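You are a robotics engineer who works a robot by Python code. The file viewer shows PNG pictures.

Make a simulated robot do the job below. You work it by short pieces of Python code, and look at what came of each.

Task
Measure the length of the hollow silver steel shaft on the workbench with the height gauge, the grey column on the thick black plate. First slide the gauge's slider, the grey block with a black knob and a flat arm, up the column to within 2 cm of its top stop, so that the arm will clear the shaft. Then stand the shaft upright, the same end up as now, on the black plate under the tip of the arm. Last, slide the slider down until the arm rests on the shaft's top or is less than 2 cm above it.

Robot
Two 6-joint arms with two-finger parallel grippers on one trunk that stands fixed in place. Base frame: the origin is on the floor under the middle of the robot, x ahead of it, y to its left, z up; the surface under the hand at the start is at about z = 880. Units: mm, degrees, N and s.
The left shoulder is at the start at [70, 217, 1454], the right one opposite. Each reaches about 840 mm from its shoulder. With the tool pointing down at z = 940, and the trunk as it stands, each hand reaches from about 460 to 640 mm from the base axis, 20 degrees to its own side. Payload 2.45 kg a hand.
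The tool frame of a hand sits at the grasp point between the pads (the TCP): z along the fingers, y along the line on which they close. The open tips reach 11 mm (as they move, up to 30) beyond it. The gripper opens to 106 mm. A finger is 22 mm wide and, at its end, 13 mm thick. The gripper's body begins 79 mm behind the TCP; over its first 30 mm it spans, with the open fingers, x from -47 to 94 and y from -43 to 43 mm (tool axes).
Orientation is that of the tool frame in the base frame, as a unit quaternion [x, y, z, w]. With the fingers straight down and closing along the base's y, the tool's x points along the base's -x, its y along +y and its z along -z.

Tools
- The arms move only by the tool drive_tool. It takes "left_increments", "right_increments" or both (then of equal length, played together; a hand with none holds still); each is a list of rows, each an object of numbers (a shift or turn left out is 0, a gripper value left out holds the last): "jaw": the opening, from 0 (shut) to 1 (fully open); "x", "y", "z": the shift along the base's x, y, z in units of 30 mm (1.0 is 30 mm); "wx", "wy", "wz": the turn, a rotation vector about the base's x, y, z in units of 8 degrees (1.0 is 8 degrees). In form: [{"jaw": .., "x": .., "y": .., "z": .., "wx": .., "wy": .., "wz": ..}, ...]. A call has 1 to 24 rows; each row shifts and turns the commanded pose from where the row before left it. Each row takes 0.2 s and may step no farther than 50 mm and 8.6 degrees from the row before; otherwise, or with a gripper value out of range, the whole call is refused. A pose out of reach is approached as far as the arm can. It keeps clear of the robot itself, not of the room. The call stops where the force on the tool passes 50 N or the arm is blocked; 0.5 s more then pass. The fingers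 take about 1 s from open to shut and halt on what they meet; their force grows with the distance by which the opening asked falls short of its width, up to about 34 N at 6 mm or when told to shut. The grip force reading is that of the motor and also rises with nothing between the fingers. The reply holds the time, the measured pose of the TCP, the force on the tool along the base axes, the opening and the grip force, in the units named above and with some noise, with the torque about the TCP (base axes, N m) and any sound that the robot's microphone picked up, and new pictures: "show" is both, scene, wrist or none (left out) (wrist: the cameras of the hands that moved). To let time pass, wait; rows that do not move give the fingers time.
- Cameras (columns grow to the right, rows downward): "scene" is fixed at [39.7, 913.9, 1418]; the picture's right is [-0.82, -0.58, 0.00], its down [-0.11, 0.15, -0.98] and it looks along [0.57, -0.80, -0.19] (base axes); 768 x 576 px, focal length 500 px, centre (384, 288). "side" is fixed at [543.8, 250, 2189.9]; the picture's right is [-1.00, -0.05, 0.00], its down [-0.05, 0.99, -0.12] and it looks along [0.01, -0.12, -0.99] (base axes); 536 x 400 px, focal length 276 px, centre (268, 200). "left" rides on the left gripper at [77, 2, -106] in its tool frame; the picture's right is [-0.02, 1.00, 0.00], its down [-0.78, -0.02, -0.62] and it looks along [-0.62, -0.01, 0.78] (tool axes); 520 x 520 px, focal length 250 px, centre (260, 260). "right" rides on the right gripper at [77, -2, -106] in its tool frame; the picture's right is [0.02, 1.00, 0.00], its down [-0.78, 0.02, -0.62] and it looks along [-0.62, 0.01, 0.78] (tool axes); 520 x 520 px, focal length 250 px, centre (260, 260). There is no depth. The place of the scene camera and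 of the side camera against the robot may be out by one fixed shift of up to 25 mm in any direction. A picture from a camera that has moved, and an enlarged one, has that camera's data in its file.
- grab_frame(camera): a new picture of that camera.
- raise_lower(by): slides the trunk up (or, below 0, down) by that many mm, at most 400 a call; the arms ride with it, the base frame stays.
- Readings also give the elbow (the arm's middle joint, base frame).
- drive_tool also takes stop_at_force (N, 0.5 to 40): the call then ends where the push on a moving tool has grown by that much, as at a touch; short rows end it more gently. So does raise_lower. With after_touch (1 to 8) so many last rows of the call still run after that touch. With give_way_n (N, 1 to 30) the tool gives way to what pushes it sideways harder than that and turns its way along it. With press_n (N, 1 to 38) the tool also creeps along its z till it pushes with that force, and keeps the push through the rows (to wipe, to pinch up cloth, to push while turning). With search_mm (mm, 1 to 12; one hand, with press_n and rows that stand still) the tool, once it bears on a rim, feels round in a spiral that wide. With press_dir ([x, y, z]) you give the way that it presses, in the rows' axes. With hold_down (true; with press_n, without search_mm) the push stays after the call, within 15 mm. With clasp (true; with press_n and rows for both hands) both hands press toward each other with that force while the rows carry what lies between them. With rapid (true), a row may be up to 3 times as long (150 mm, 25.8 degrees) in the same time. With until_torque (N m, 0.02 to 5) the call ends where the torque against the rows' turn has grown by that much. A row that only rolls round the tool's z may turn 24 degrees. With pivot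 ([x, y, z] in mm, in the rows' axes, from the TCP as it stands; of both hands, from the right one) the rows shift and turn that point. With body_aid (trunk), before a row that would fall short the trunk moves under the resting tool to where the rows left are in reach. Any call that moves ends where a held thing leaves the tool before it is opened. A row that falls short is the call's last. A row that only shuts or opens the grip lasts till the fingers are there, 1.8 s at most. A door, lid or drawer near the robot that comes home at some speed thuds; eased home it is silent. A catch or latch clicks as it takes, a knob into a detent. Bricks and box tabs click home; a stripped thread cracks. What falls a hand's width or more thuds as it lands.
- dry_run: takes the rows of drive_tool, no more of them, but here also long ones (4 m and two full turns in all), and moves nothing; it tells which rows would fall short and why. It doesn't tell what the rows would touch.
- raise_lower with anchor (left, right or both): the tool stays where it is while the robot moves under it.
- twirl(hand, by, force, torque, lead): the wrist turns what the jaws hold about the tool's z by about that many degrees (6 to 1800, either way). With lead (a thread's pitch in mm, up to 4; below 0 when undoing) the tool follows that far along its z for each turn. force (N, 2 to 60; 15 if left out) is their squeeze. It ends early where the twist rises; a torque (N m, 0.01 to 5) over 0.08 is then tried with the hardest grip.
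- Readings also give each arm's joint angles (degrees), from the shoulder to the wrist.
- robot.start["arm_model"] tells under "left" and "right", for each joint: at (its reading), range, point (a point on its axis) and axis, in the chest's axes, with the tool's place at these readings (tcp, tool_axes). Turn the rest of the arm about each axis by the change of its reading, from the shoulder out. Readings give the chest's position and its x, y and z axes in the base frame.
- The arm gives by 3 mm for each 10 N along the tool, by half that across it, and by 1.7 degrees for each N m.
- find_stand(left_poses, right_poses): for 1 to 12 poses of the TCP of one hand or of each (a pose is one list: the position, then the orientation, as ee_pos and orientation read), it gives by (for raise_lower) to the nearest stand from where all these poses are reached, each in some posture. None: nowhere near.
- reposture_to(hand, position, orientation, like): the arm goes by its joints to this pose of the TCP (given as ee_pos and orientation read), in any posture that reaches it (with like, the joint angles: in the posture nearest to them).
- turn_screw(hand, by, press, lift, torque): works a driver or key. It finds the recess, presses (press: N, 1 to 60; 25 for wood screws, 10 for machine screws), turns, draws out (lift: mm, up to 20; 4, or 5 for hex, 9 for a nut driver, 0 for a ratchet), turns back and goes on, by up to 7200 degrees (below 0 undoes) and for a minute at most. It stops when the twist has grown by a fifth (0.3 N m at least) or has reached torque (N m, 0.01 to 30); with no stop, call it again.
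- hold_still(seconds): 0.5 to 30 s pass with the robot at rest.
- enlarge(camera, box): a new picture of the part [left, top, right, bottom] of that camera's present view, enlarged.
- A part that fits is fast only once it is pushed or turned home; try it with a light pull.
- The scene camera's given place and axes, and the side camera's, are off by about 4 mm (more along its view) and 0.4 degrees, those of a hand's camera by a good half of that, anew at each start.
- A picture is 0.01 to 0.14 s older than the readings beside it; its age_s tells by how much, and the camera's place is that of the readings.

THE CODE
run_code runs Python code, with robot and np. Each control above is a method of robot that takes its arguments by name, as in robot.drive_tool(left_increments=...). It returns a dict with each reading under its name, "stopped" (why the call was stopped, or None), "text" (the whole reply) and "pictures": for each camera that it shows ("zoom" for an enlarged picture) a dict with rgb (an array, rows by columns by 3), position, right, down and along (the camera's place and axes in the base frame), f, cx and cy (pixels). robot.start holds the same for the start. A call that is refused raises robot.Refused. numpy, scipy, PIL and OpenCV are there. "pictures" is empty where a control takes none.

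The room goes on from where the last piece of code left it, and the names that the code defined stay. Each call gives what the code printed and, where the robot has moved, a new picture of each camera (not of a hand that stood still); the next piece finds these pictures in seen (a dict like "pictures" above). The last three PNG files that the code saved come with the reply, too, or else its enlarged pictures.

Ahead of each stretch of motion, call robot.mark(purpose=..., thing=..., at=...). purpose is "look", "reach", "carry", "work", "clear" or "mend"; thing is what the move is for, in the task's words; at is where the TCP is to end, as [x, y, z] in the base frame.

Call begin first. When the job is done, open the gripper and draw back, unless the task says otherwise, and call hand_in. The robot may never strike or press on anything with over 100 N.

Request:
begin()

```text
The code runs in /workdir/runs/start0.
time: 0.0
left_ee_pos: [334.1, 475.7, 1559.3]
left_orientation: [0.0, 1.0, 0.001, -0.001]
left_force: [0.9, 0.0, -0.6]
left_torque: [0.02, -0.02, 0.02]
left_width: 105.9
left_gripper_force: 0.0
left_joint angles: [18.7, 130.6, 0.0, 87.6, 129.9, -110.3, -2.0]
left_elbow: [36.9, 442.8, 1644.0]
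right_ee_pos: [400.6, -338.0, 1445.0]
right_orientation: [-0.001, 1.0, 0.001, 0.0]
right_force: [0.3, 0.2, -0.4]
right_torque: [-0.01, -0.04, 0.0]
right_width: 105.8
right_gripper_force: 0.1
right_joint angles: [4.3, 146.5, 0.0, 109.2, 145.9, -78.2, 10.7]
right_elbow: [82.3, -381.6, 1701.9]
trunk travel left (down, up): [-927.0, 13.0]
chest position: [2.5, 1.0, 1454.3]
chest axes: [[1.0, 0.0, -0.0017], [0.0, 1.0, -0.0005], [0.0017, 0.0005, 1.0]]
at 0 s; pictures: scene, right, left, side
```

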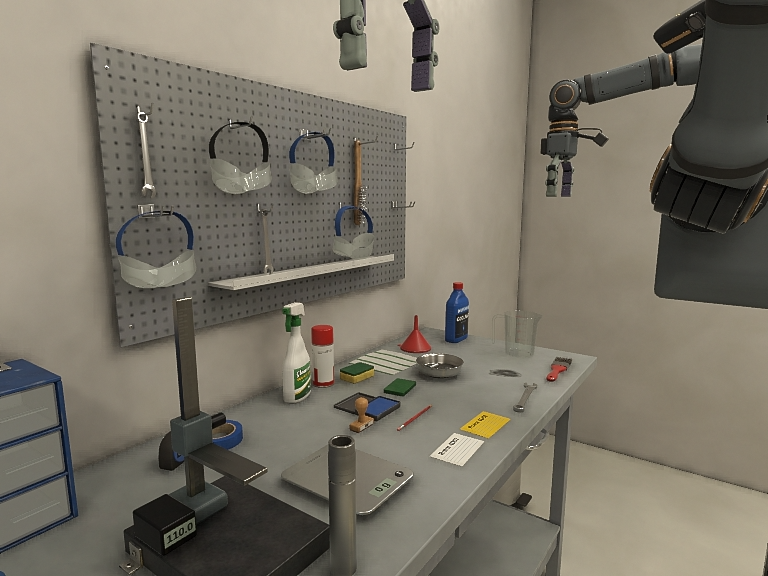

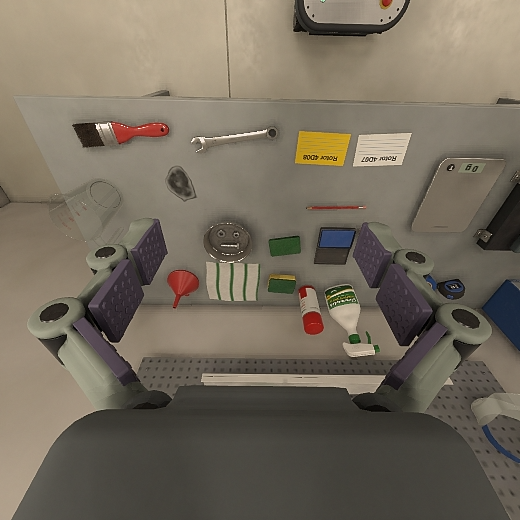

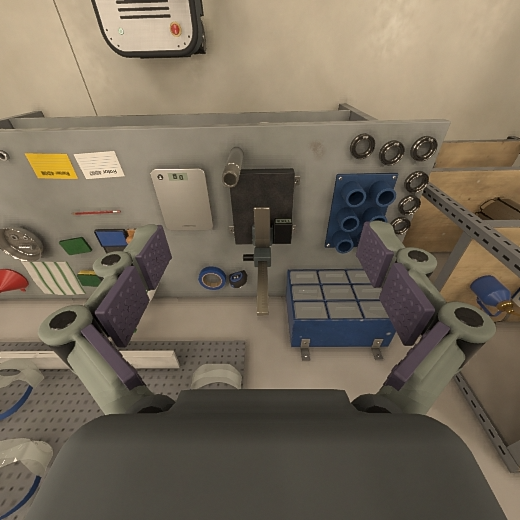

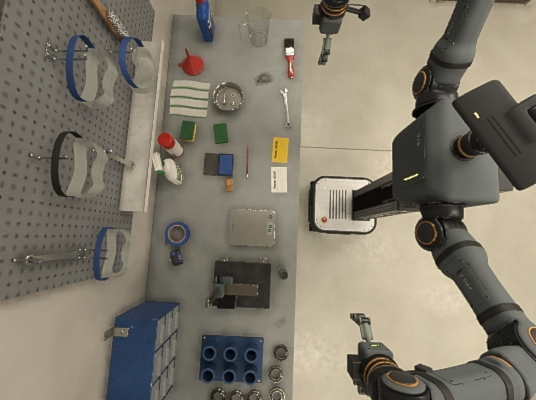

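```python
from PIL import Image
import json
S=robot.start
print(S.keys())
for k,v in S['pictures'].items():
    print(k,{a:b for a,b in v.items() if a!='rgb'})
print(S['arm_model'])
Z={}
Z['s1']=robot.enlarge(camera='scene',box=[100,280,380,576])['pictures']['zoom']
Z['l1']=robot.enlarge(camera='left',box=[180,140,340,330])['pictures']['zoom']
Z['d1']=robot.enlarge(camera='side',box=[190,240,310,330])['pictures']['zoom']
for k,v in Z.items():
    print(k,v['rgb'].shape,{a:b for a,b in v.items() if a!='rgb'})
```

```text
dict_keys(['stopped', 'text', 'time', 'left_ee_pos', 'left_orientation', 'left_force', 'left_torque', 'left_width', 'left_gripper_force', 'left_joint angles', 'left_elbow', 'right_ee_pos', 'right_orientation', 'right_force', 'right_torque', 'right_width', 'right_gripper_force', 'right_joint angles', 'right_elbow', 'trunk travel left (down, up)', 'chest position', 'chest axes', 'pictures', 'arm_model'])
scene {'position': array([  39.7,  913.9, 1418. ]), 'right': array([-0.8152, -0.5791,  0.    ]), 'down': array([-0.1099,  0.1547, -0.9818]), 'along': array([ 0.5686, -0.8004, -0.1898]), 'f': 499.6, 'cx': 384.0, 'cy': 288.0, 'age_s': 0.029}
right {'position': array([ 325.9, -338.6, 1551. ]), 'right': array([-2.140e-02,  9.998e-01,  2.000e-04]), 'down': array([0.783 , 0.0167, 0.6219]), 'along': array([ 0.6218,  0.0135, -0.7831]), 'f': 249.7, 'cx': 260.0, 'cy': 260.0, 'age_s': 0.033}
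left {'position': array([ 256.9,  477.9, 1664.8]), 'right': array([ 2.230e-02,  9.998e-01, -4.000e-04]), 'down': array([ 0.7839, -0.0173,  0.6207]), 'along': array([ 0.6205, -0.0141, -0.7841]), 'f': 249.7, 'cx': 260.0, 'cy': 260.0, 'age_s': 0.026}
side {'position': array([ 543.8,  250. , 2189.9]), 'right': array([-0.9988, -0.0487,  0.    ]), 'down': array([-0.0483,  0.9914, -0.1214]), 'along': array([ 0.0059, -0.1213, -0.9926]), 'f': 276.0, 'cx': 268.0, 'cy': 200.0, 'age_s': 0.052}
{'left': {'at': [18.74, 130.61, 0.0, 87.57, 129.94, -110.27, -2.0], 'range': [[-66.0, 170.0], [-23.0, 147.0], [0.0, 0.0], [2.0, 144.0], [-164.0, 164.0], [-115.0, 55.0], [-172.0, 172.0]], 'point': [[67.5, 147.0, 0.6], [67.5, 216.0, 0.7], [48.8, 283.7, 55.7], [33.0, 441.8, 193.6], [122.2, 467.6, 247.4], [327.6, 474.6, 323.9], [327.7, 474.6, 268.9]], 'axis': [[0.0, -1.0, -0.0005], [0.9464, -0.0002, 0.3229], [0.0, 0.0, 0.0], [0.2451, 0.6512, -0.7182], [-0.9367, -0.032, -0.3487], [0.0343, -0.9994, -0.0005], [-0.0024, -0.0006, 1.0]], 'slides': [False, False, False, False, False, False, False], 'tcp': [328.1, 474.7, 106.9], 'tool_axes': [[-1.0, 0.0005, -0.0024], [0.0005, 1.0, 0.0006], [0.0024, 0.0006, -1.0]]}, 'right': {'at': [4.32, 146.52, 0.0, 109.19, 145.85, -78.22, 10.68], 'range': [[-66.0, 170.0], [-23.0, 147.0], [0.0, 0.0], [2.0, 144.0], [-164.0, 164.0], [-115.0, 55.0], [-172.0, 172.0]], 'point': [[67.5, -148.4, 0.5], [67.5, -217.4, 0.4], [61.8, -266.7, 74.7], [77.9, -381.7, 250.1], [185.1, -378.4, 253.4], [396.2, -338.6, 209.5], [396.4, -338.5, 154.5]], 'axis': [[0.0, -1.0, -0.0005], [-0.997, 0.0, -0.0771], [0.0, 0.0, 0.0], [-0.0425, 0.8339, 0.5503], [0.9628, 0.1814, -0.2004], [0.185, -0.9827, -0.0005], [0.0037, 0.0012, -1.0]], 'slides': [False, False, False, False, False, False, False], 'tcp':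 [397.0, -338.3, -7.5], 'tool_axes': [[-1.0, 0.0003, -0.0037], [0.0003, 1.0, 0.0012], [0.0037, 0.0012, -1.0]]}}
s1 (576, 768, 3) {'position': array([  39.7,  913.9, 1418. ]), 'right': array([-0.8152, -0.5791,  0.    ]), 'down': array([-0.1099,  0.1547, -0.9818]), 'along': array([ 0.5686, -0.8004, -0.1898]), 'f': 972.2, 'cx': 664.2, 'cy': 15.6, 'age_s': 0.029}
l1 (520, 520, 3) {'position': array([ 256.9,  477.9, 1664.8]), 'right': array([ 2.230e-02,  9.998e-01, -4.000e-04]), 'down': array([ 0.7839, -0.0173,  0.6207]), 'along': array([ 0.6205, -0.0141, -0.7841]), 'f': 683.5, 'cx': 260.0, 'cy': 328.4, 'age_s': 0.026}
d1 (400, 536, 3) {'position': array([ 543.8,  250. , 2189.9]), 'right': array([-0.9988, -0.0487,  0.    ]), 'down': array([-0.0483,  0.9914, -0.1214]), 'along': array([ 0.0059, -0.1213, -0.9926]), 'f': 1226.5, 'cx': 348.0, 'cy': -177.8, 'age_s': 0.052}
at 0 s; pictures: 002_zoom.png, 003_zoom.png, 004_zoom.png
```

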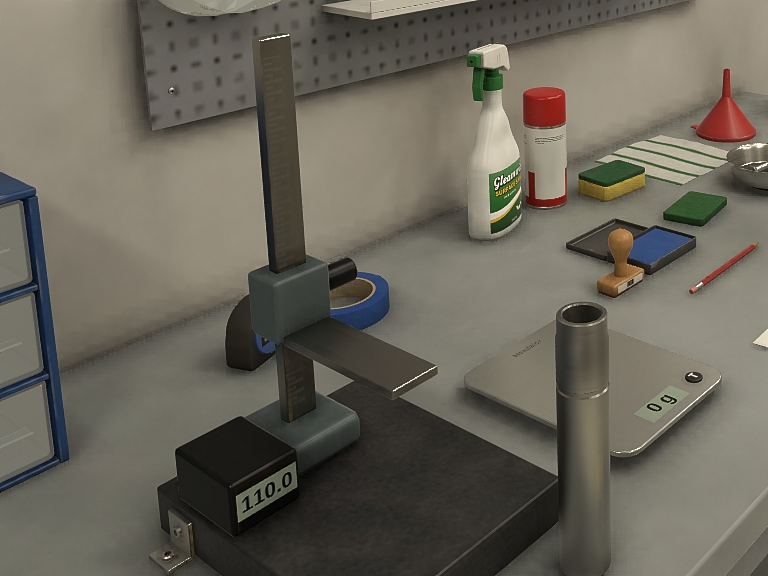

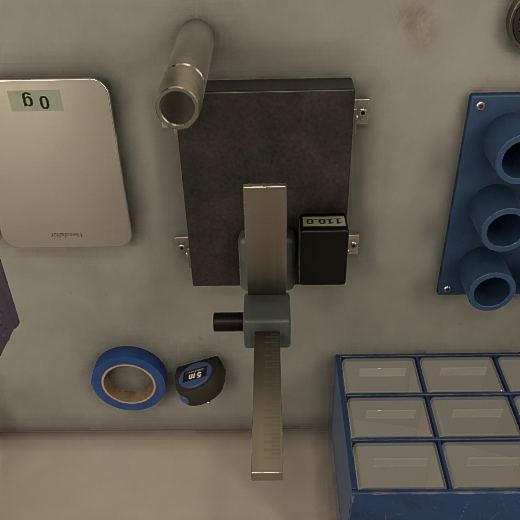

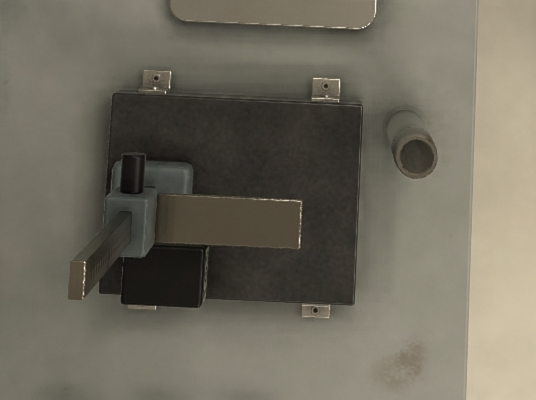

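```python
import cv2
def ray(P,u,v):
    d=np.array(P['along'])+np.array(P['right'])*(u-P['cx'])/P['f']+np.array(P['down'])*(v-P['cy'])/P['f']
    return np.array(P['position'],float),d/np.linalg.norm(d)
def proj(P,X):
    d=np.array(X,float)-P['position']; z=d@P['along']
    return np.array([P['cx']+P['f']*(d@P['right'])/z,P['cy']+P['f']*(d@P['down'])/z])
def tri(obs):
    A=np.zeros((3,3));b=np.zeros(3)
    for P,u,v in obs:
        o,d=ray(P,u,v);M=np.eye(3)-np.outer(d,d);A+=M;b+=M@o
    X=np.linalg.solve(A,b)
    return X.round(1),[ (proj(P,X)-[u,v]).round(1).tolist() for P,u,v in obs]
def onz(P,u,v,z):
    o,d=ray(P,u,v);return (o+d*(z-o[2])/d[2]).round(1)
Z['s2']=robot.enlarge(camera='scene',box=[140,390,290,502])['pictures']['zoom']
Z['l2']=robot.enlarge(camera='left',box=[220,200,310,320])['pictures']['zoom']
Z['s3']=robot.enlarge(camera='scene',box=[130,280,250,370])['pictures']['zoom']
```

```text
at 0 s; pictures: 005_zoom.png, 006_zoom.png, 007_zoom.png
```

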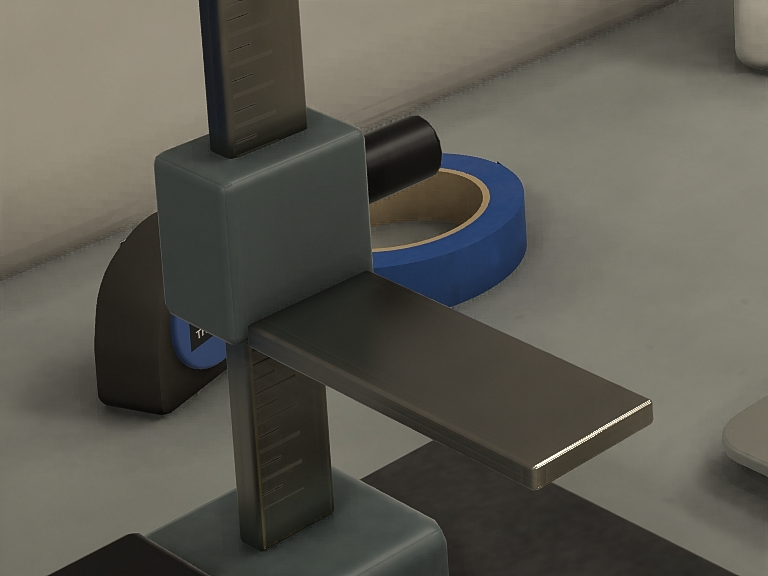

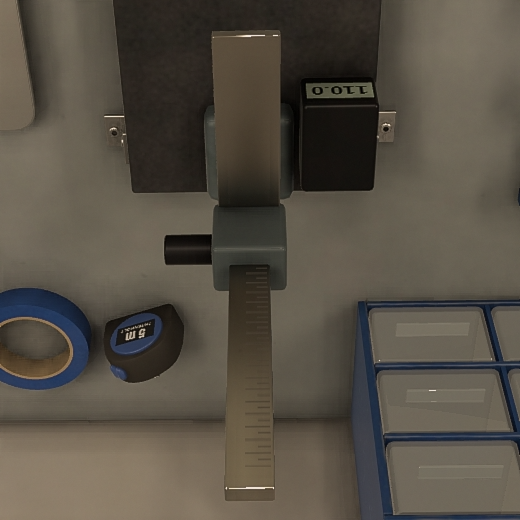

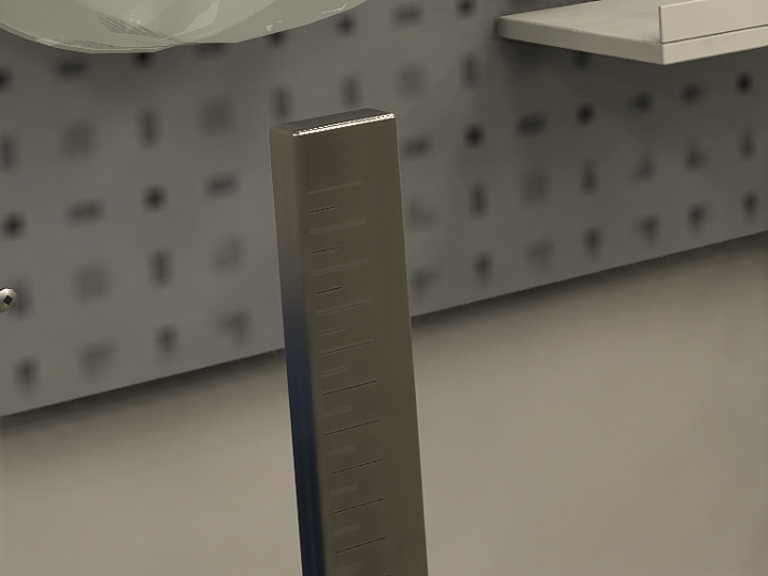

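```python
s1,s2,s3,l1,l2,d1=[Z[k] for k in ['s1','s2','s3','l1','l2','d1']]
def T(n,*o):
    print(n,tri(o), [tri([o[i],o[j]])[0].tolist() for i in range(len(o)) for j in range(i+1,len(o))] if len(o)>2 else '')
T('tip+y',(s2,533,468),(l2,280,35),(d1,300,248))
T('tip-y',(s2,652,401),(l2,212,36),(d1,302,201))
T('coltop+y',(s3,292,134),(l2,274,488),(d1,82,298))
T('coltop-y',(s3,395,116),(l2,225,488),(d1,84,262))
T('slider top front +y',(s2,226,189),(l2,285,250))
T('slider top front -y',(s2,362,130),(l2,213,250))
T('slider top back +y',(s2,156,157),(l2,286,289))
T('arm root +y',(s2,250,326),(l2,279,206))
T('arm root -y',(s2,368,271),(l2,218,206))
T('knob end',(s2,428,145),(l2,165,250),(d1,134,157))
T('shaft top',(s1,581,314),(l1,177,106),(d1,415,157))
T('plate front -y top',(s1,560,478),(l1,178,93),(d1,361,103))
T('plate back +y',(s1,160,487),(l1,347,285))
T('plate back -y',(s1,356,381),(l1,192,285),(d1,112,94))
T('plate front +y',(l1,355,92),(d1,354,304))
Z['s4']=robot.enlarge(camera='scene',box=[260,420,440,576])['pictures']['zoom']
Z['l4']=robot.enlarge(camera='left',box=[205,140,265,200])['pictures']['zoom']
Z['d4']=robot.enlarge(camera='side',box=[255,250,305,290])['pictures']['zoom']
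```

```text
tip+y (array([ 578.2,  501.7, 1015.2]), [[-2.5, -10.7], [5.9, -6.9], [-2.3, -4.1]]) [[585.4, 497.2, 1007.5], [575.2, 504.6, 1014.5], [574.6, 499.2, 1033.8]]
tip-y (array([ 578.3,  458.3, 1014.9]), [[-2.4, -11.2], [7.8, -6.6], [-1.9, -5.3]]) [[586.4, 452.1, 1005.9], [575.2, 462.1, 1014.2], [574.4, 456.6, 1034.8]]
coltop+y (array([ 730.1,  491.2, 1260.8]), [[-3.1, -27.7], [6.9, -15.3], [-5.3, -5.4]]) [[746.6, 484.8, 1253.3], [726.1, 494.9, 1255.5], [721.9, 488.3, 1279.2]]
coltop-y (array([ 729.8,  464.5, 1260.8]), [[-5.6, -28.0], [8.5, -15.0], [-4.2, -7.2]]) [[746.8, 456.5, 1252.7], [725.9, 468.7, 1255.5], [721.9, 462.5, 1279.2]]
slider top front +y (array([ 729.1,  498.2, 1052.5]), [[-11.6, -5.2], [-3.2, -4.4]]) 
slider top front -y (array([ 729.6,  447.4, 1051.9]), [[-7.8, -3.3], [-2.2, -3.1]]) 
slider top back +y (array([ 764.9,  499.2, 1053.5]), [[-10.5, -4.9], [-2.9, -4.0]]) 
arm root +y (array([ 724.5,  495.8, 1006.1]), [[-8.8, -3.6], [-2.3, -3.2]]) 
arm root -y (array([ 725.6,  450.8, 1004.4]), [[-5.8, -2.3], [-1.6, -2.2]]) 
knob end (array([ 732.7,  420.1, 1039.9]), [[-7.5, -16.3], [8.7, -9.2], [-1.3, -7.8]]) [[747.4, 410.3, 1027.4], [729.0, 424.6, 1037.1], [725.5, 419.4, 1062.7]]
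shaft top (array([ 476.3,  405.4, 1065.4]), [[0.5, -2.9], [7.1, -1.3], [-0.1, -6.3]]) [[481.1, 398.6, 1058.4], [474.9, 409.9, 1065.5], [474.5, 404.7, 1080.5]]
plate front -y top (array([524.2, 381.3, 893. ]), [[-0.8, -1.7], [2.1, -1.6], [-0.3, -2.4]]) [[527.1, 378.0, 888.3], [523.1, 383.0, 893.0], [523.2, 381.4, 903.3]]
plate back +y (array([787.6, 580.7, 893.5]), [[-7.6, -3.1], [-2.8, -3.9]]) 
plate back -y (array([785.1, 381.4, 891.7]), [[1.9, -4.7], [6.3, -3.5], [-2.2, -5.9]]) [[803.2, 370.3, 874.4], [782.1, 386.8, 890.4], [775.4, 380.1, 917.6]]
plate front +y (array([521.5, 577. , 916.2]), [[1.0, 0.3], [0.4, -1.1]])
at 0 s; pictures: 008_zoom.png, 009_zoom.png, 010_zoom.png
```

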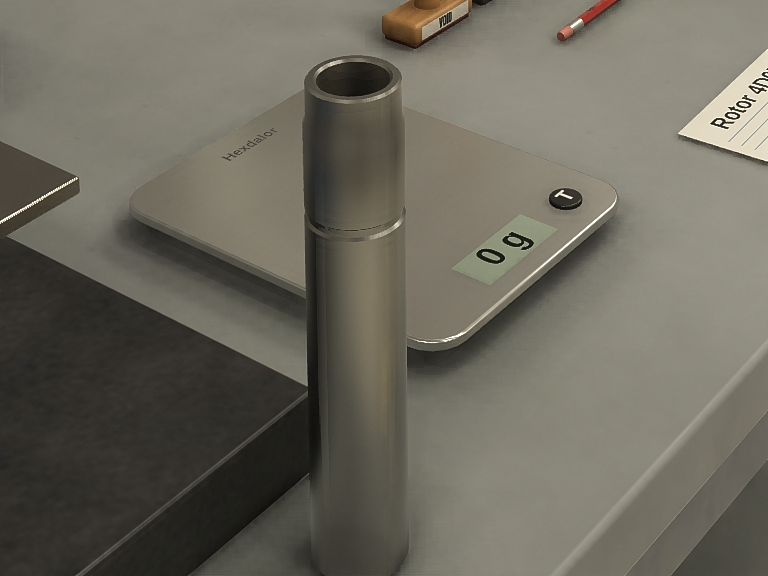

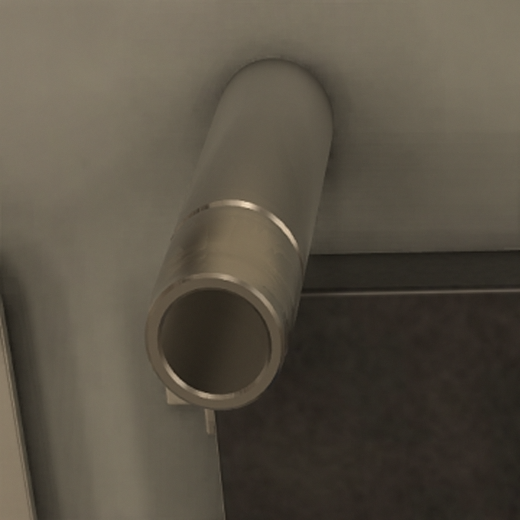

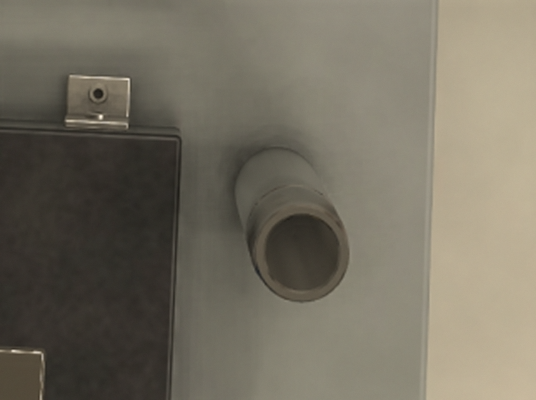

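```python
Z['r5']=robot.enlarge(camera='right',box=[280,100,520,300])['pictures']['zoom']
Z['l5']=robot.enlarge(camera='left',box=[10,120,230,300])['pictures']['zoom']
Z['s5']=robot.enlarge(camera='scene',box=[270,360,530,540])['pictures']['zoom']
```

```text
at 0 s; pictures: 011_zoom.png, 012_zoom.png, 013_zoom.png
```

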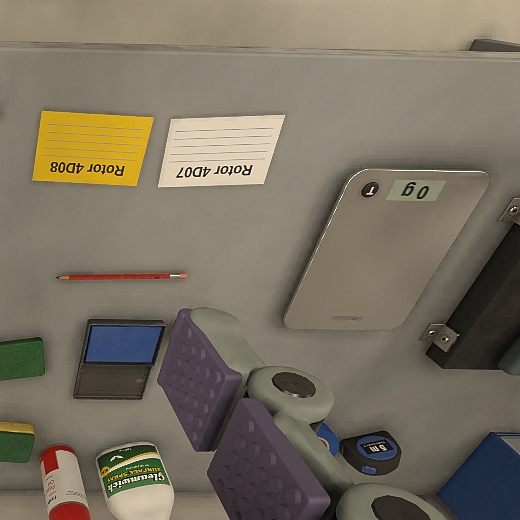

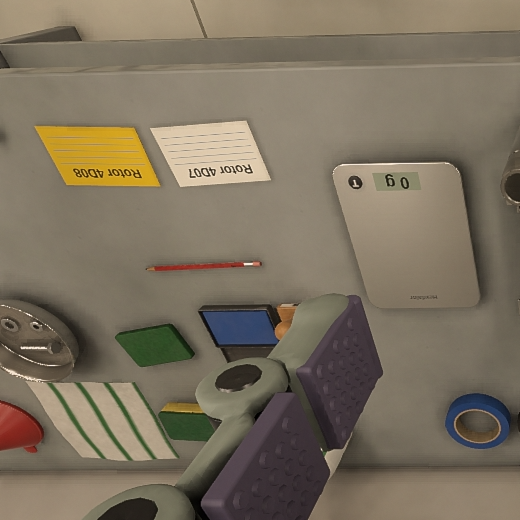

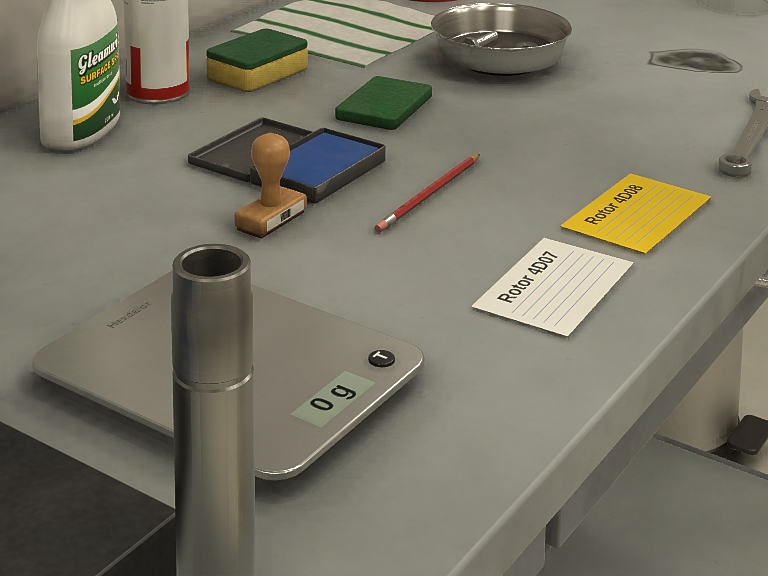

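```python
Z['d5']=robot.enlarge(camera='side',box=[170,120,330,260])['pictures']['zoom']
Z['r6']=robot.enlarge(camera='right',box=[420,150,520,270])['pictures']['zoom']
```

```text
at 0 s; pictures: 014_zoom.png, 015_zoom.png
```

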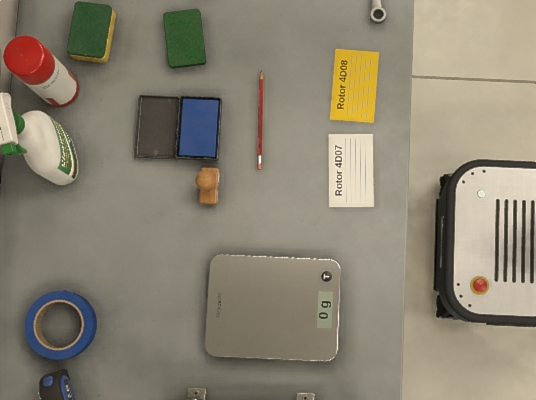

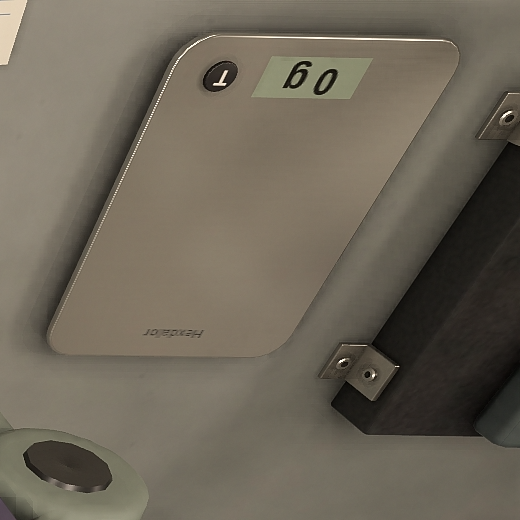

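```python
from scipy.optimize import least_squares
from scipy.spatial.transform import Rotation as R
camof={'s':'scene','l':'left','r':'right','d':'side'}
obs={
'y_fm':[('r5',41,111),('l5',35,126),('s5',711,196),('d5',378,52)],
'y_fp':[('r5',154,117),('l5',135,128),('s5',645,253),('d5',374,122)],
'y_bp':[('r5',137,186),('l5',160,186),('s5',561,226),('d5',330,119)],
'y_bm':[('r5',32,180),('l5',67,185),('s5',632,174),('d5',335,49)],
'w_fm':[('r5',172,119),('l5',150,128),('s5',634,262),('d5',373,134)],
'w_fp':[('r5',285,115),('l5',248,121),('s5',568,336),('d5',374,207)],
'w_bp':[('r5',263,184),('l5',270,180),('s5',472,306),('d5',329,207)],
'w_bm':[('r5',158,187),('l5',180,187),('s5',544,238),('d5',328,134)],
'T':[('r6',220,76),('l5',356,183),('s4',566,198),('d5',327,276)],
'pen_tip':[('r5',56,277),('l5',145,269),('s5',480,155),('d5',261,70)],
'tip+y':[('s2',533,468),('l2',280,35),('d1',300,248)],
'tip-y':[('s2',652,401),('l2',212,36),('d1',302,201)],
'col+y':[('s3',292,134),('l2',274,488),('d1',82,298)],
'col-y':[('s3',395,116),('l2',225,488),('d1',84,262)],
'sl_tf+y':[('s2',226,189),('l2',285,250)],
'sl_tf-y':[('s2',362,130),('l2',213,250)],
'sl_tb+y':[('s2',156,157),('l2',286,289)],
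'root+y':[('s2',250,326),('l2',279,206)],
'root-y':[('s2',368,271),('l2',218,206)],
'shaft_top':[('s4',353,79),('l4',215,341),('d4',302,252)],
'pl_f-y':[('l1',178,93),('d1',361,103)],
'pl_f+y':[('l1',355,92),('d1',354,304)],
'pl_b+y':[('s1',160,487),('l1',347,285)],
'pl_b-y':[('s1',356,381),('l1',192,285),('d1',112,94),('r6',366,434)],
}
del obs['pl_f-y']
names=list(obs)
cams=['scene','side','left','right']
def corr(P,cam,p):
    i=cams.index(cam); dp=p[6*i:6*i+3].copy(); w=p[6*i+3:6*i+6]
    if i<2: dp=dp+p[24:27]
    M=R.from_rotvec(np.radians(w)).as_matrix()
    Q=dict(P);Q['position']=P['position']+dp
    for k in ['right','down','along']:Q[k]=M@P[k]
    return Q
def res(x):
    p=x[:27];X=x[27:].reshape(-1,3);r=[]
    for n,Xi in zip(names,X):
        for k,u,v in obs[n]:
            Q=corr(Z[k],camof[k[0]],p)
            sig=max(1.0,Q['f']/ {'s':500,'l':250,'r':250,'d':276}[k[0]]*0.35)
            r+=list((proj(Q,Xi)-[u,v])/sig)
    for i in range(4):
        r+=list(p[6*i:6*i+3]/(3.0 if i<2 else 1.5)); r+=list(p[6*i+3:6*i+6]/(0.3 if i<2 else 0.18))
    r+=list(p[24:27]/14)
    return np.array(r)
x0=np.concatenate([np.zeros(27)]+[tri([(Z[k],u,v) for k,u,v in obs[n]])[0] for n in names])
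sol=least_squares(res,x0,loss='soft_l1')
pc=sol.x[:27];print(pc[:24].reshape(4,6).round(2),pc[24:].round(1),sol.cost)
for n,Xi in zip(names,sol.x[27:].reshape(-1,3)):
    print(n,Xi.round(1),[(proj(corr(Z[k],camof[k[0]],pc),Xi)-[u,v]).round(1).tolist() for k,u,v in obs[n]])
```

```text
[[ 0.22  0.5   0.63  0.04 -0.16  0.05]
 [-0.48 -0.82 -0.08 -0.05 -0.08 -0.13]
 [-0.19 -0.02  0.29 -0.11  0.05  0.12]
 [ 0.26  0.09 -0.44 -0.04  0.04 -0.12]] [-6.  -7.  21.2] 17.249938191950797
y_fm [ 458.  -240.3  873.9] [[0.4, 0.5], [-0.2, 0.5], [0.4, 0.5], [0.3, -0.4]]
y_fp [ 461.7 -111.6  875.3] [[-0.0, 0.8], [-0.2, -0.3], [0.6, 0.0], [-0.6, 0.7]]
y_bp [ 537.2 -114.4  875.7] [[-0.3, -0.6], [0.4, 0.1], [-0.1, -0.4], [0.0, 0.2]]
y_bm [ 533.6 -242.8  873.5] [[0.1, -0.3], [-0.3, -0.3], [-1.2, 0.1], [0.3, -0.6]]
w_fm [462.2 -91.3 876.4] [[-0.0, -0.1], [0.3, 0.1], [0.2, -0.1], [-0.3, -0.0]]
w_fp [455.6  35.9 876.6] [[0.3, -0.0], [-1.0, -0.3], [-0.5, 0.3], [-0.3, -0.2]]
w_bp [531.8  38.9 876.6] [[-0.0, -0.3], [0.7, 0.2], [0.0, -0.1], [0.2, -0.6]]
w_bm [538.9 -87.9 875.5] [[-0.2, 0.2], [0.4, -0.1], [0.1, -0.2], [0.4, 0.0]]
T [530.9 159.5 894.7] [[0.3, 0.4], [-0.7, -0.3], [0.0, 0.3], [-0.5, 0.2]]
pen_tip [ 661.3 -196.9  875.5] [[-0.1, -0.3], [0.0, 0.2], [-0.2, -0.1], [0.3, 0.0]]
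tip+y [ 571.9  496.7 1036. ] [[0.4, 0.1], [0.1, 0.2], [-0.5, 0.4]]
tip-y [ 571.9  453.6 1035.6] [[0.1, -0.0], [0.6, 0.1], [-0.1, -0.5]]
col+y [ 722.   487.  1278.1] [[0.4, 0.4], [-0.1, 0.4], [-0.1, 0.5]]
col-y [ 721.5  460.3 1277.9] [[-1.1, -0.2], [-0.1, 0.1], [1.4, -1.3]]
sl_tf+y [ 708.8  498.7 1081.3] [[-0.6, -0.3], [-0.8, -1.1]]
sl_tf-y [ 708.6  450.2 1081.9] [[0.1, 0.1], [0.1, 0.2]]
sl_tb+y [ 743.3  500.1 1082.7] [[-0.0, -0.0], [-0.0, -0.0]]
root+y [ 705.4  496.4 1035.9] [[0.1, 0.0], [0.1, 0.1]]
root-y [ 706.   453.3 1035.2] [[0.7, 0.3], [0.7, 1.1]]
shaft_top [ 470.3  401.2 1087. ] [[-0.1, -0.1], [0.2, -0.6], [-0.4, -0.5]]
pl_f+y [517.8 573.8 922. ] [[-0.4, -0.1], [-0.3, 0.9]]
pl_b+y [765.3 578.4 924.4] [[-0.8, -0.4], [-1.1, -3.7]]
pl_b-y [777.9 378.7 912.7] [[1.9, 0.0], [3.1, 1.4], [0.1, 0.9], [-0.5, -0.2]]
at 0 s; pictures: none, as the robot has not moved
```

```python
from PIL import ImageDraw
def C(P,cam): return corr(P,cam,pc)
CZ={k:C(v,camof[k[0]]) for k,v in Z.items()}
print('knob',tri([(CZ['s2'],428,145),(CZ['l2'],165,250),(CZ['d1'],134,157)]))
def box(x0,x1,y0,y1,z0,z1):
    P=[(x,y,z) for x in(x0,x1) for y in(y0,y1) for z in(z0,z1)]
    return [(P[i],P[j]) for i in range(8) for j in range(i+1,8) if bin(i^j).count('1')==1]
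def circ(c,r,ax):
    a=np.linspace(0,2*np.pi,33);e=np.eye(3);u,v=[e[i] for i in range(3) if i!=ax]
    p=[np.array(c)+r*(np.cos(t)*u+np.sin(t)*v) for t in a];return list(zip(p[:-1],p[1:]))
def draw(P,segs,fn,sc=1):
    im=Image.fromarray(P['rgb']);im=im.resize((im.width*sc,im.height*sc),Image.LANCZOS);d=ImageDraw.Draw(im)
    for a,b in segs:d.line([tuple(proj(P,a)*sc),tuple(proj(P,b)*sc)],fill=(255,60,60),width=1)
    im.save(fn)
segs=box(706,746,448.5,500.5,1028,1083)+box(571,706,453,497,1028,1036)+box(720.5,732.5,459.7,487.7,950,1278)+circ([726,414,1064],10,1)+circ([726,448.5,1064],10,1)
segs+=circ([470.3,401.2,1087],19,2)+circ([470.3,401.2,878],20,2)+box(517,775,377,577,878,918)
draw(CZ['s2'],segs,'o1.png');draw(CZ['l1'],segs,'o2.png',2);draw(CZ['s1'],segs,'o3.png')
R0=R.from_quat([0,1,0,0])
def ori(pitch,yaw=0): return R.from_euler('z',yaw,degrees=True)*R.from_euler('y',-(90-pitch),degrees=True)*R0
print(ori(45).as_matrix().round(2))
def rows_between(poses):
    out=[]
    for (p0,r0),(p1,r1) in zip(poses[:-1],poses[1:]):
        d=(np.array(p1,float)-p0)/30;w=np.degrees((r1*r0.inv()).as_rotvec())/8
        out.append(dict(x=d[0],y=d[1],z=d[2],wx=w[0],wy=w[1],wz=w[2]))
    return [{k:float(v) for k,v in r.items()} for r in out]
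p0=np.array(S['left_ee_pos']);r0=R.from_quat(S['left_orientation'])
o=ori(45)
plan=[(p0,r0)]+[(np.array(p,float),o) for p in [(650,474,1140),(699,474,1090),(699,474,1290),(520,460,1310),(440,401,1100),(470,401,1035),(470,401,1090),(588,475,1090),(588,475,1075),(520,475,1140),(520,475,1300),(699,474,1290),(699,474,1190)]]
print(robot.dry_run(left_increments=rows_between(plan))['text'])
```

```text
knob (array([ 725.6,  415.9, 1059.1]), [[-4.9, -0.9], [1.2, 0.0], [1.5, -2.2]])
[[-0.71  0.    0.71]
 [ 0.    1.    0.  ]
 [-0.71  0.   -0.71]]
left hand would fall short: row 1, 4, 5, 6, 7, 8, 10, 11, 12 (row 1: the arm can't take that pose from this posture; short by 298.0 mm and 26.0 degrees; another posture of the arm reaches the last pose; with body_aid the robot looks for a place from which the rows are in reach)
at 0 s; pictures: scene, side, o1.png, o2.png, o3.png
```

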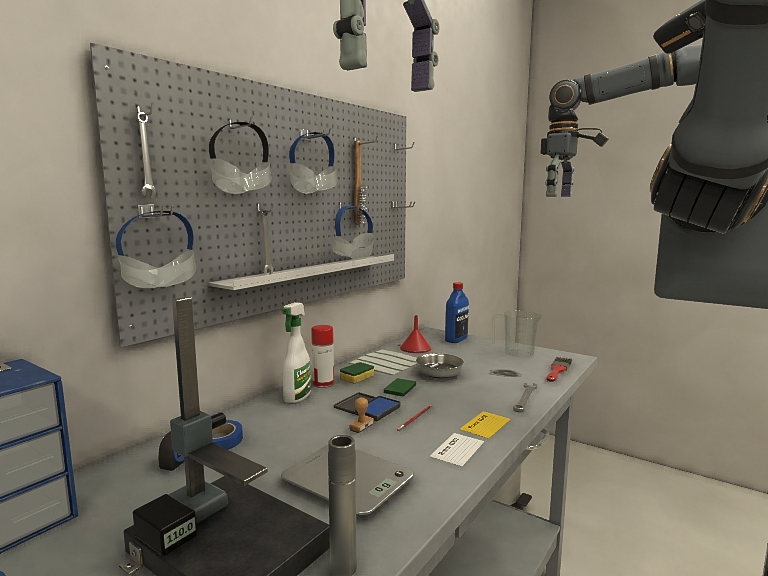

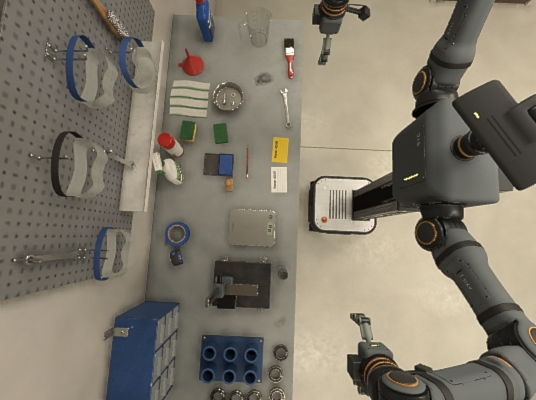

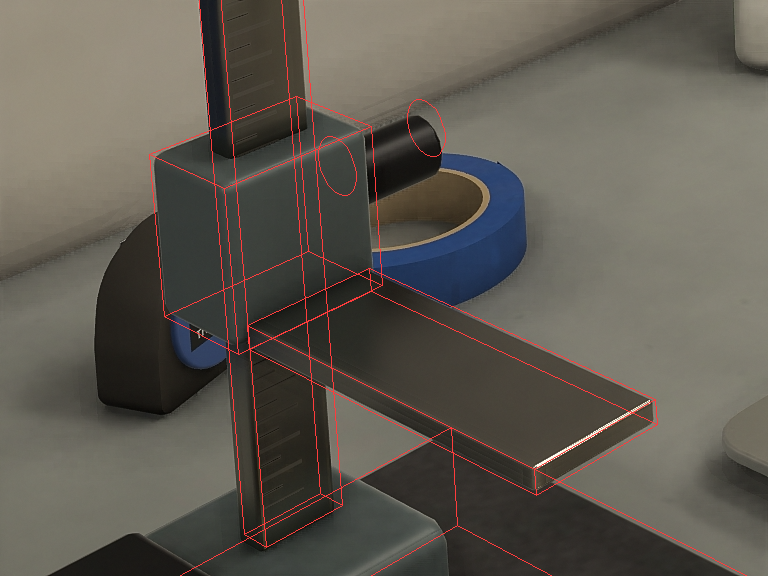

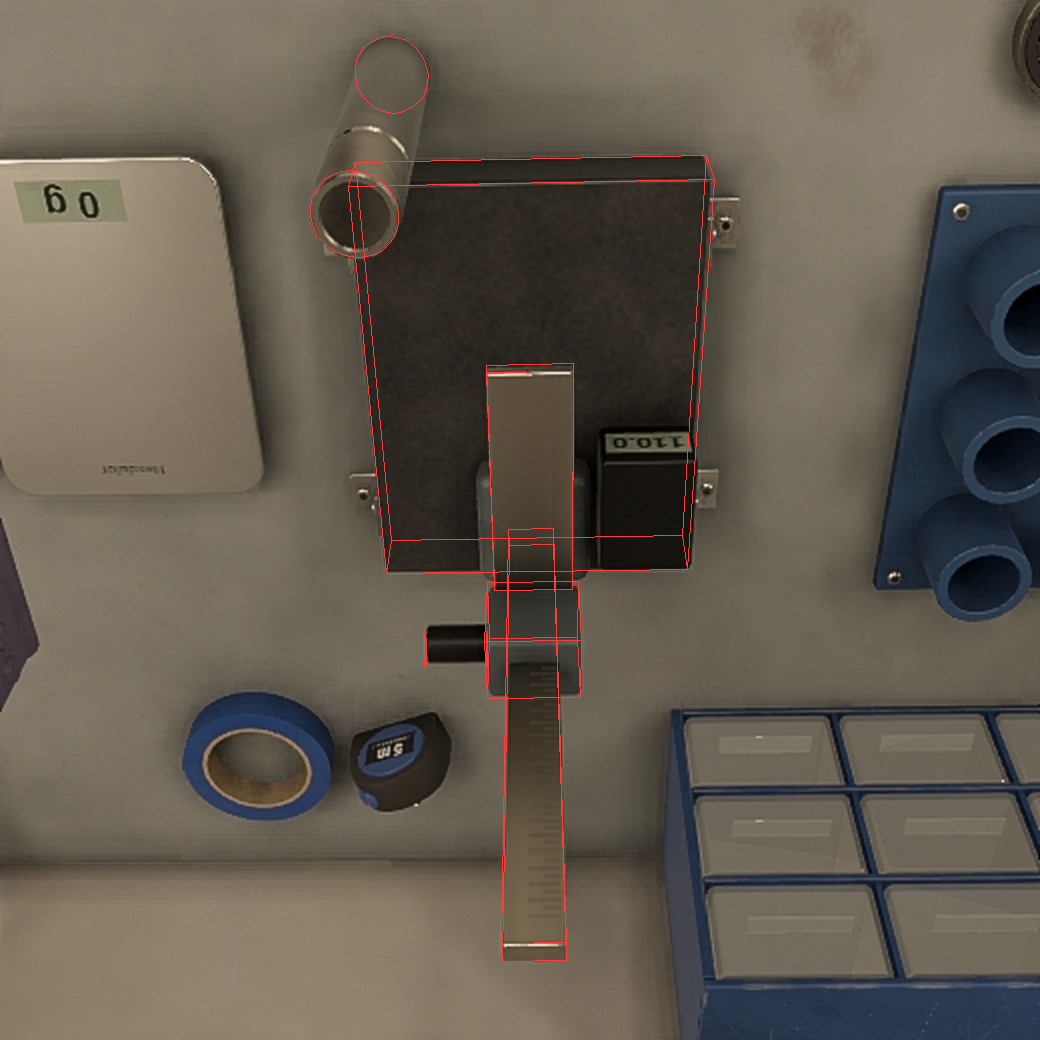

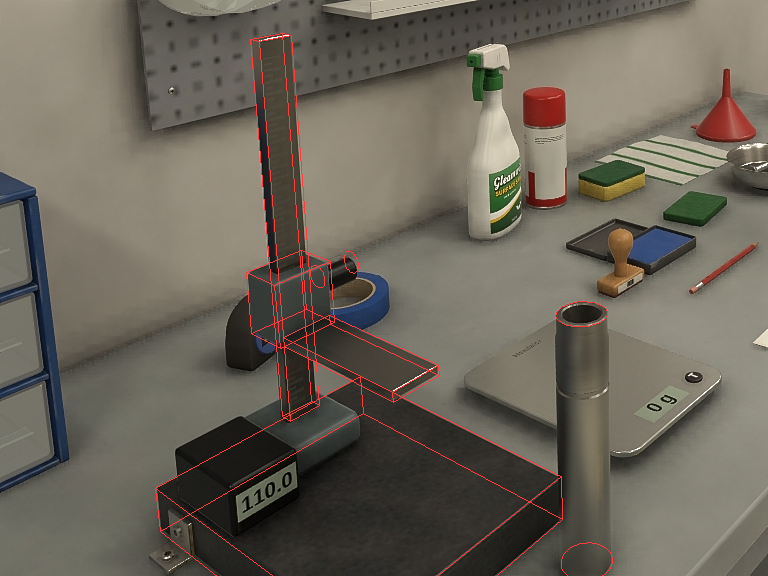

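```python
AM=S['arm_model']['left']
at=np.array(AM['at']);rng=np.array(AM['range']);PT=np.array(AM['point']);AX=np.array(AM['axis'])
TCP0=np.array(AM['tcp']);TA0=np.array(AM['tool_axes']).T
CH=np.array(S['chest position']);CA=np.array(S['chest axes']).T
idx=[0,1,3,4,5,6]
def fk(q,dz=0,pts=False):
    Rm=np.eye(3);t=np.zeros(3);J=[]
    for i in range(7):
        J.append(CH+[0,0,dz]+CA@(Rm@PT[i]+t))
        if i==2:continue
        Ri=R.from_rotvec(AX[i]/np.linalg.norm(AX[i])*np.radians(q[i]-at[i])).as_matrix()
        ti=PT[i]-Ri@PT[i]
        t=Rm@ti+t;Rm=Rm@Ri
    p=CH+[0,0,dz]+CA@(Rm@TCP0+t);M=CA@Rm@TA0
    return (p,M,np.array(J)) if pts else (p,M)
print(fk(at))
def ik(p,r,q0,dz=0):
    Mt=r.as_matrix()
    def f(x):
        q=np.zeros(7);q[idx]=x;pp,M=fk(q,dz)
        return np.r_[pp-p,R.from_matrix(M@Mt.T).as_rotvec()*300]
    s=least_squares(f,np.clip(np.array(q0)[idx],rng[idx,0]+.01,rng[idx,1]-.01),bounds=(rng[idx,0],rng[idx,1]),max_nfev=60)
    q=np.zeros(7);q[idx]=s.x;return q,np.linalg.norm(s.fun)
def allik(p,r,dz=0,n=25):
    rs=np.random.RandomState(0);out=[]
    for i in range(n):
        q,e=ik(np.array(p,float),r,rs.uniform(rng[:,0],rng[:,1]),dz)
        if e<1 and not any(np.abs(q-o).max()<2 for o in out):out.append(q)
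    return out
for p in [(699,474,1090),(699,474,1290),(470,401,1035),(588,475,1075),(520,475,1300)]:
    print(p)
    for q in allik(p,ori(45)):print('   ',q.round(0),fk(q,0,True)[2][3].round(0))
```

```text
(array([ 330.78173,  475.75345, 1560.40488]), array([[-1.00000408e+00,  5.01020000e-04,  7.00000000e-04],
       [ 4.98800000e-04,  1.00000030e+00,  1.00000000e-04],
       [-7.00250000e-04,  9.91500000e-05, -1.00000438e+00]]))
(699, 474, 1090)
    [ 35.  30.   0.  53.  40. -49. -23.] [ 241.  366. 1260.]
(699, 474, 1290)
    [ 46.  36.   0.  70.  38. -75. -12.] [ 262.  394. 1309.]
    [-48. 144.   0.  71.   7.  17. 137.] [ 269.  394. 1591.]
(470, 401, 1035)
    [-28.  58.   0. 109.  27. -32.  33.] [  20.  468. 1300.]
    [ -28.   58.    0.  109. -153.   32. -147.] [  20.  468. 1300.]
    [-66. 122.   0. 109. 148.  35. -29.] [ 228.  468. 1493.]
    [-66. 122.   0. 109. -32. -35. 151.] [ 228.  468. 1493.]
(588, 475, 1075)
    [  4.  46.   0.  84.  50. -45.  -6.] [ 115.  430. 1250.]
(520, 475, 1300)
at 0 s; pictures: none, as the robot has not moved
```

```python
from scipy.spatial.transform import Slerp
def trace(wps,q0,dz=0,step=25,verbose=True):
    q=np.array(q0,float);worst=0;mj=0
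    q,e=ik(np.array(wps[0][0],float),wps[0][1],q,dz)
    if verbose:print(wps[0][0],q.round(0),round(e,1))
    for (a,ra),(b,rb) in zip(wps[:-1],wps[1:]):
        a=np.array(a,float);b=np.array(b,float);n=max(2,int(np.linalg.norm(b-a)/step)+1);sl=Slerp([0,1],R.concatenate([ra,rb]));w=0;m=0
        for t in np.linspace(0,1,n+1)[1:]:
            qn,e=ik(a+(b-a)*t,sl(t),q,dz);w=max(w,e);m=max(m,np.abs(qn-q).max());q=qn
        if verbose:print(b,q.round(0),'err',round(w,1),'maxstep',round(m,1),'elbow',fk(q,dz,True)[2][3].round(0))
    return q
for pitch in [45,35]:
    print('pitch',pitch);o=ori(pitch)
    trace([(p,o) for p in [(650,474,1140),(699,474,1090),(699,474,1290),(670,474,1300),(540,460,1270),(470,401,1130),(470,401,1035),(470,401,1090),(588,475,1090),(588,475,1075),(525,475,1130),(530,475,1230),(600,474,1290),(699,474,1290),(699,474,1190)]],[35,30,0,53,40,-49,-23])
```

```text
pitch 45
(650, 474, 1140) [ 22.  40.   0.  77.  45. -57. -10.] 0.0
[ 699.  474. 1090.] [ 35.  30.   0.  53.  40. -49. -23.] err 0.0 maxstep 8.9 elbow [ 241.  366. 1260.]
[ 699.  474. 1290.] [ 46.  36.   0.  70.  38. -75. -12.] err 0.0 maxstep 3.8 elbow [ 262.  394. 1309.]
[ 670.  474. 1300.] [ 40.  42.   0.  79.  43. -77.  -7.] err 0.0 maxstep 4.6 elbow [ 236.  415. 1304.]
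[ 540.  460. 1270.] [ -5.  90.   0. 106.  72. -45.  24.] err 27.2 maxstep 18.1 elbow [ 100.  515. 1452.]
[ 470.  401. 1130.] [-34.  90.   0. 119.  21. -33.  71.] err 38.6 maxstep 9.3 elbow [  95.  515. 1438.]
[ 470.  401. 1035.] [-28.  58.   0. 109.  27. -32.  33.] err 16.6 maxstep 36.7 elbow [  20.  468. 1300.]
[ 470.  401. 1090.] [-41.  90.   0. 117.  10. -27.  81.] err 7.4 maxstep 20.4 elbow [  93.  515. 1436.]
[ 588.  475. 1090.] [-61. 131.   0.  90. -41. -17. 172.] err 15.1 maxstep 27.2 elbow [ 256.  441. 1523.]
[ 588.  475. 1075.] [-64. 133.   0.  90. -39. -19. 172.] err 20.4 maxstep 1.4 elbow [ 266.  435. 1516.]
[ 525.  475. 1130.] [-30.  90.   0. 102.  52. -20.  39.] err 8.0 maxstep 80.2 elbow [  96.  515. 1440.]
[ 530.  475. 1230.] [-12.  90.   0. 103.  71. -38.  23.] err 33.2 maxstep 5.1 elbow [  99.  515. 1449.]
[ 600.  474. 1290.] [-22. 117.   0.  97. 101. -21.  18.] err 20.0 maxstep 16.3 elbow [ 148.  482. 1569.]
[ 699.  474. 1290.] [-44. 143.   0.  77. 164. -12. -21.] err 22.7 maxstep 27.7 elbow [ 257.  396. 1605.]
[ 699.  474. 1190.] [-57. 146.   0.  78. -25.  -3. 172.] err 42.5 maxstep 190.2 elbow [ 293.  383. 1565.]
pitch 35
(650, 474, 1140) [ 15.  42.   0.  80.  49. -42. -10.] 0.0
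[ 699.  474. 1090.] [ 28.  31.   0.  57.  49. -38. -27.] err 0.0 maxstep 8.5 elbow [ 216.  371. 1244.]
[ 699.  474. 1290.] [ 37.  40.   0.  77.  44. -62.  -9.] err 0.0 maxstep 4.0 elbow [ 229.  410. 1291.]
[ 670.  474. 1300.] [ 30.  47.   0.  86.  49. -62.  -4.] err 0.0 maxstep 4.2 elbow [ 198.  435. 1295.]
[ 540.  460. 1270.] [-10.  90.   0. 108.  58. -33.  36.] err 46.9 maxstep 17.4 elbow [  99.  515. 1450.]
[ 470.  401. 1130.] [-42.  90.   0. 119. -15. -32. 103.] err 51.6 maxstep 11.9 elbow [  92.  515. 1435.]
[ 470.  401. 1035.] [-32.  55.   0. 108.   7. -20.  48.] err 15.5 maxstep 48.1 elbow [   3.  459. 1293.]
[ 470.  401. 1090.] [-47.  90.   0. 116. -26. -29. 113.] err 5.0 maxstep 30.6 elbow [  90.  515. 1433.]
[ 588.  475. 1090.] [-64. 129.   0.  92. -43. -31. 172.] err 18.0 maxstep 18.4 elbow [ 253.  447. 1509.]
[ 588.  475. 1075.] [-66. 130.   0.  92. -43. -32. 172.] err 24.6 maxstep 1.5 elbow [ 257.  444. 1506.]
[ 525.  475. 1130.] [-36.  90.   0. 103.  -4. -13.  94.] err 11.1 maxstep 58.3 elbow [  94.  515. 1437.]
[ 530.  475. 1230.] [-18.  90.   0. 104.  52. -24.  40.] err 49.6 maxstep 13.5 elbow [  98.  515. 1446.]
[ 600.  474. 1290.] [-14. 100.   0. 102.  70. -22.  32.] err 37.6 maxstep 10.4 elbow [ 112.  510. 1500.]
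[ 699.  474. 1290.] [-43. 139.   0.  85. -33.  -4. 172.] err 26.0 maxstep 73.5 elbow [ 243.  413. 1599.]
[ 699.  474. 1190.] [-57. 143.   0.  83. -29. -17. 172.] err 41.9 maxstep 3.1 elbow [ 285.  397. 1559.]
at 0 s; pictures: none, as the robot has not moved
```

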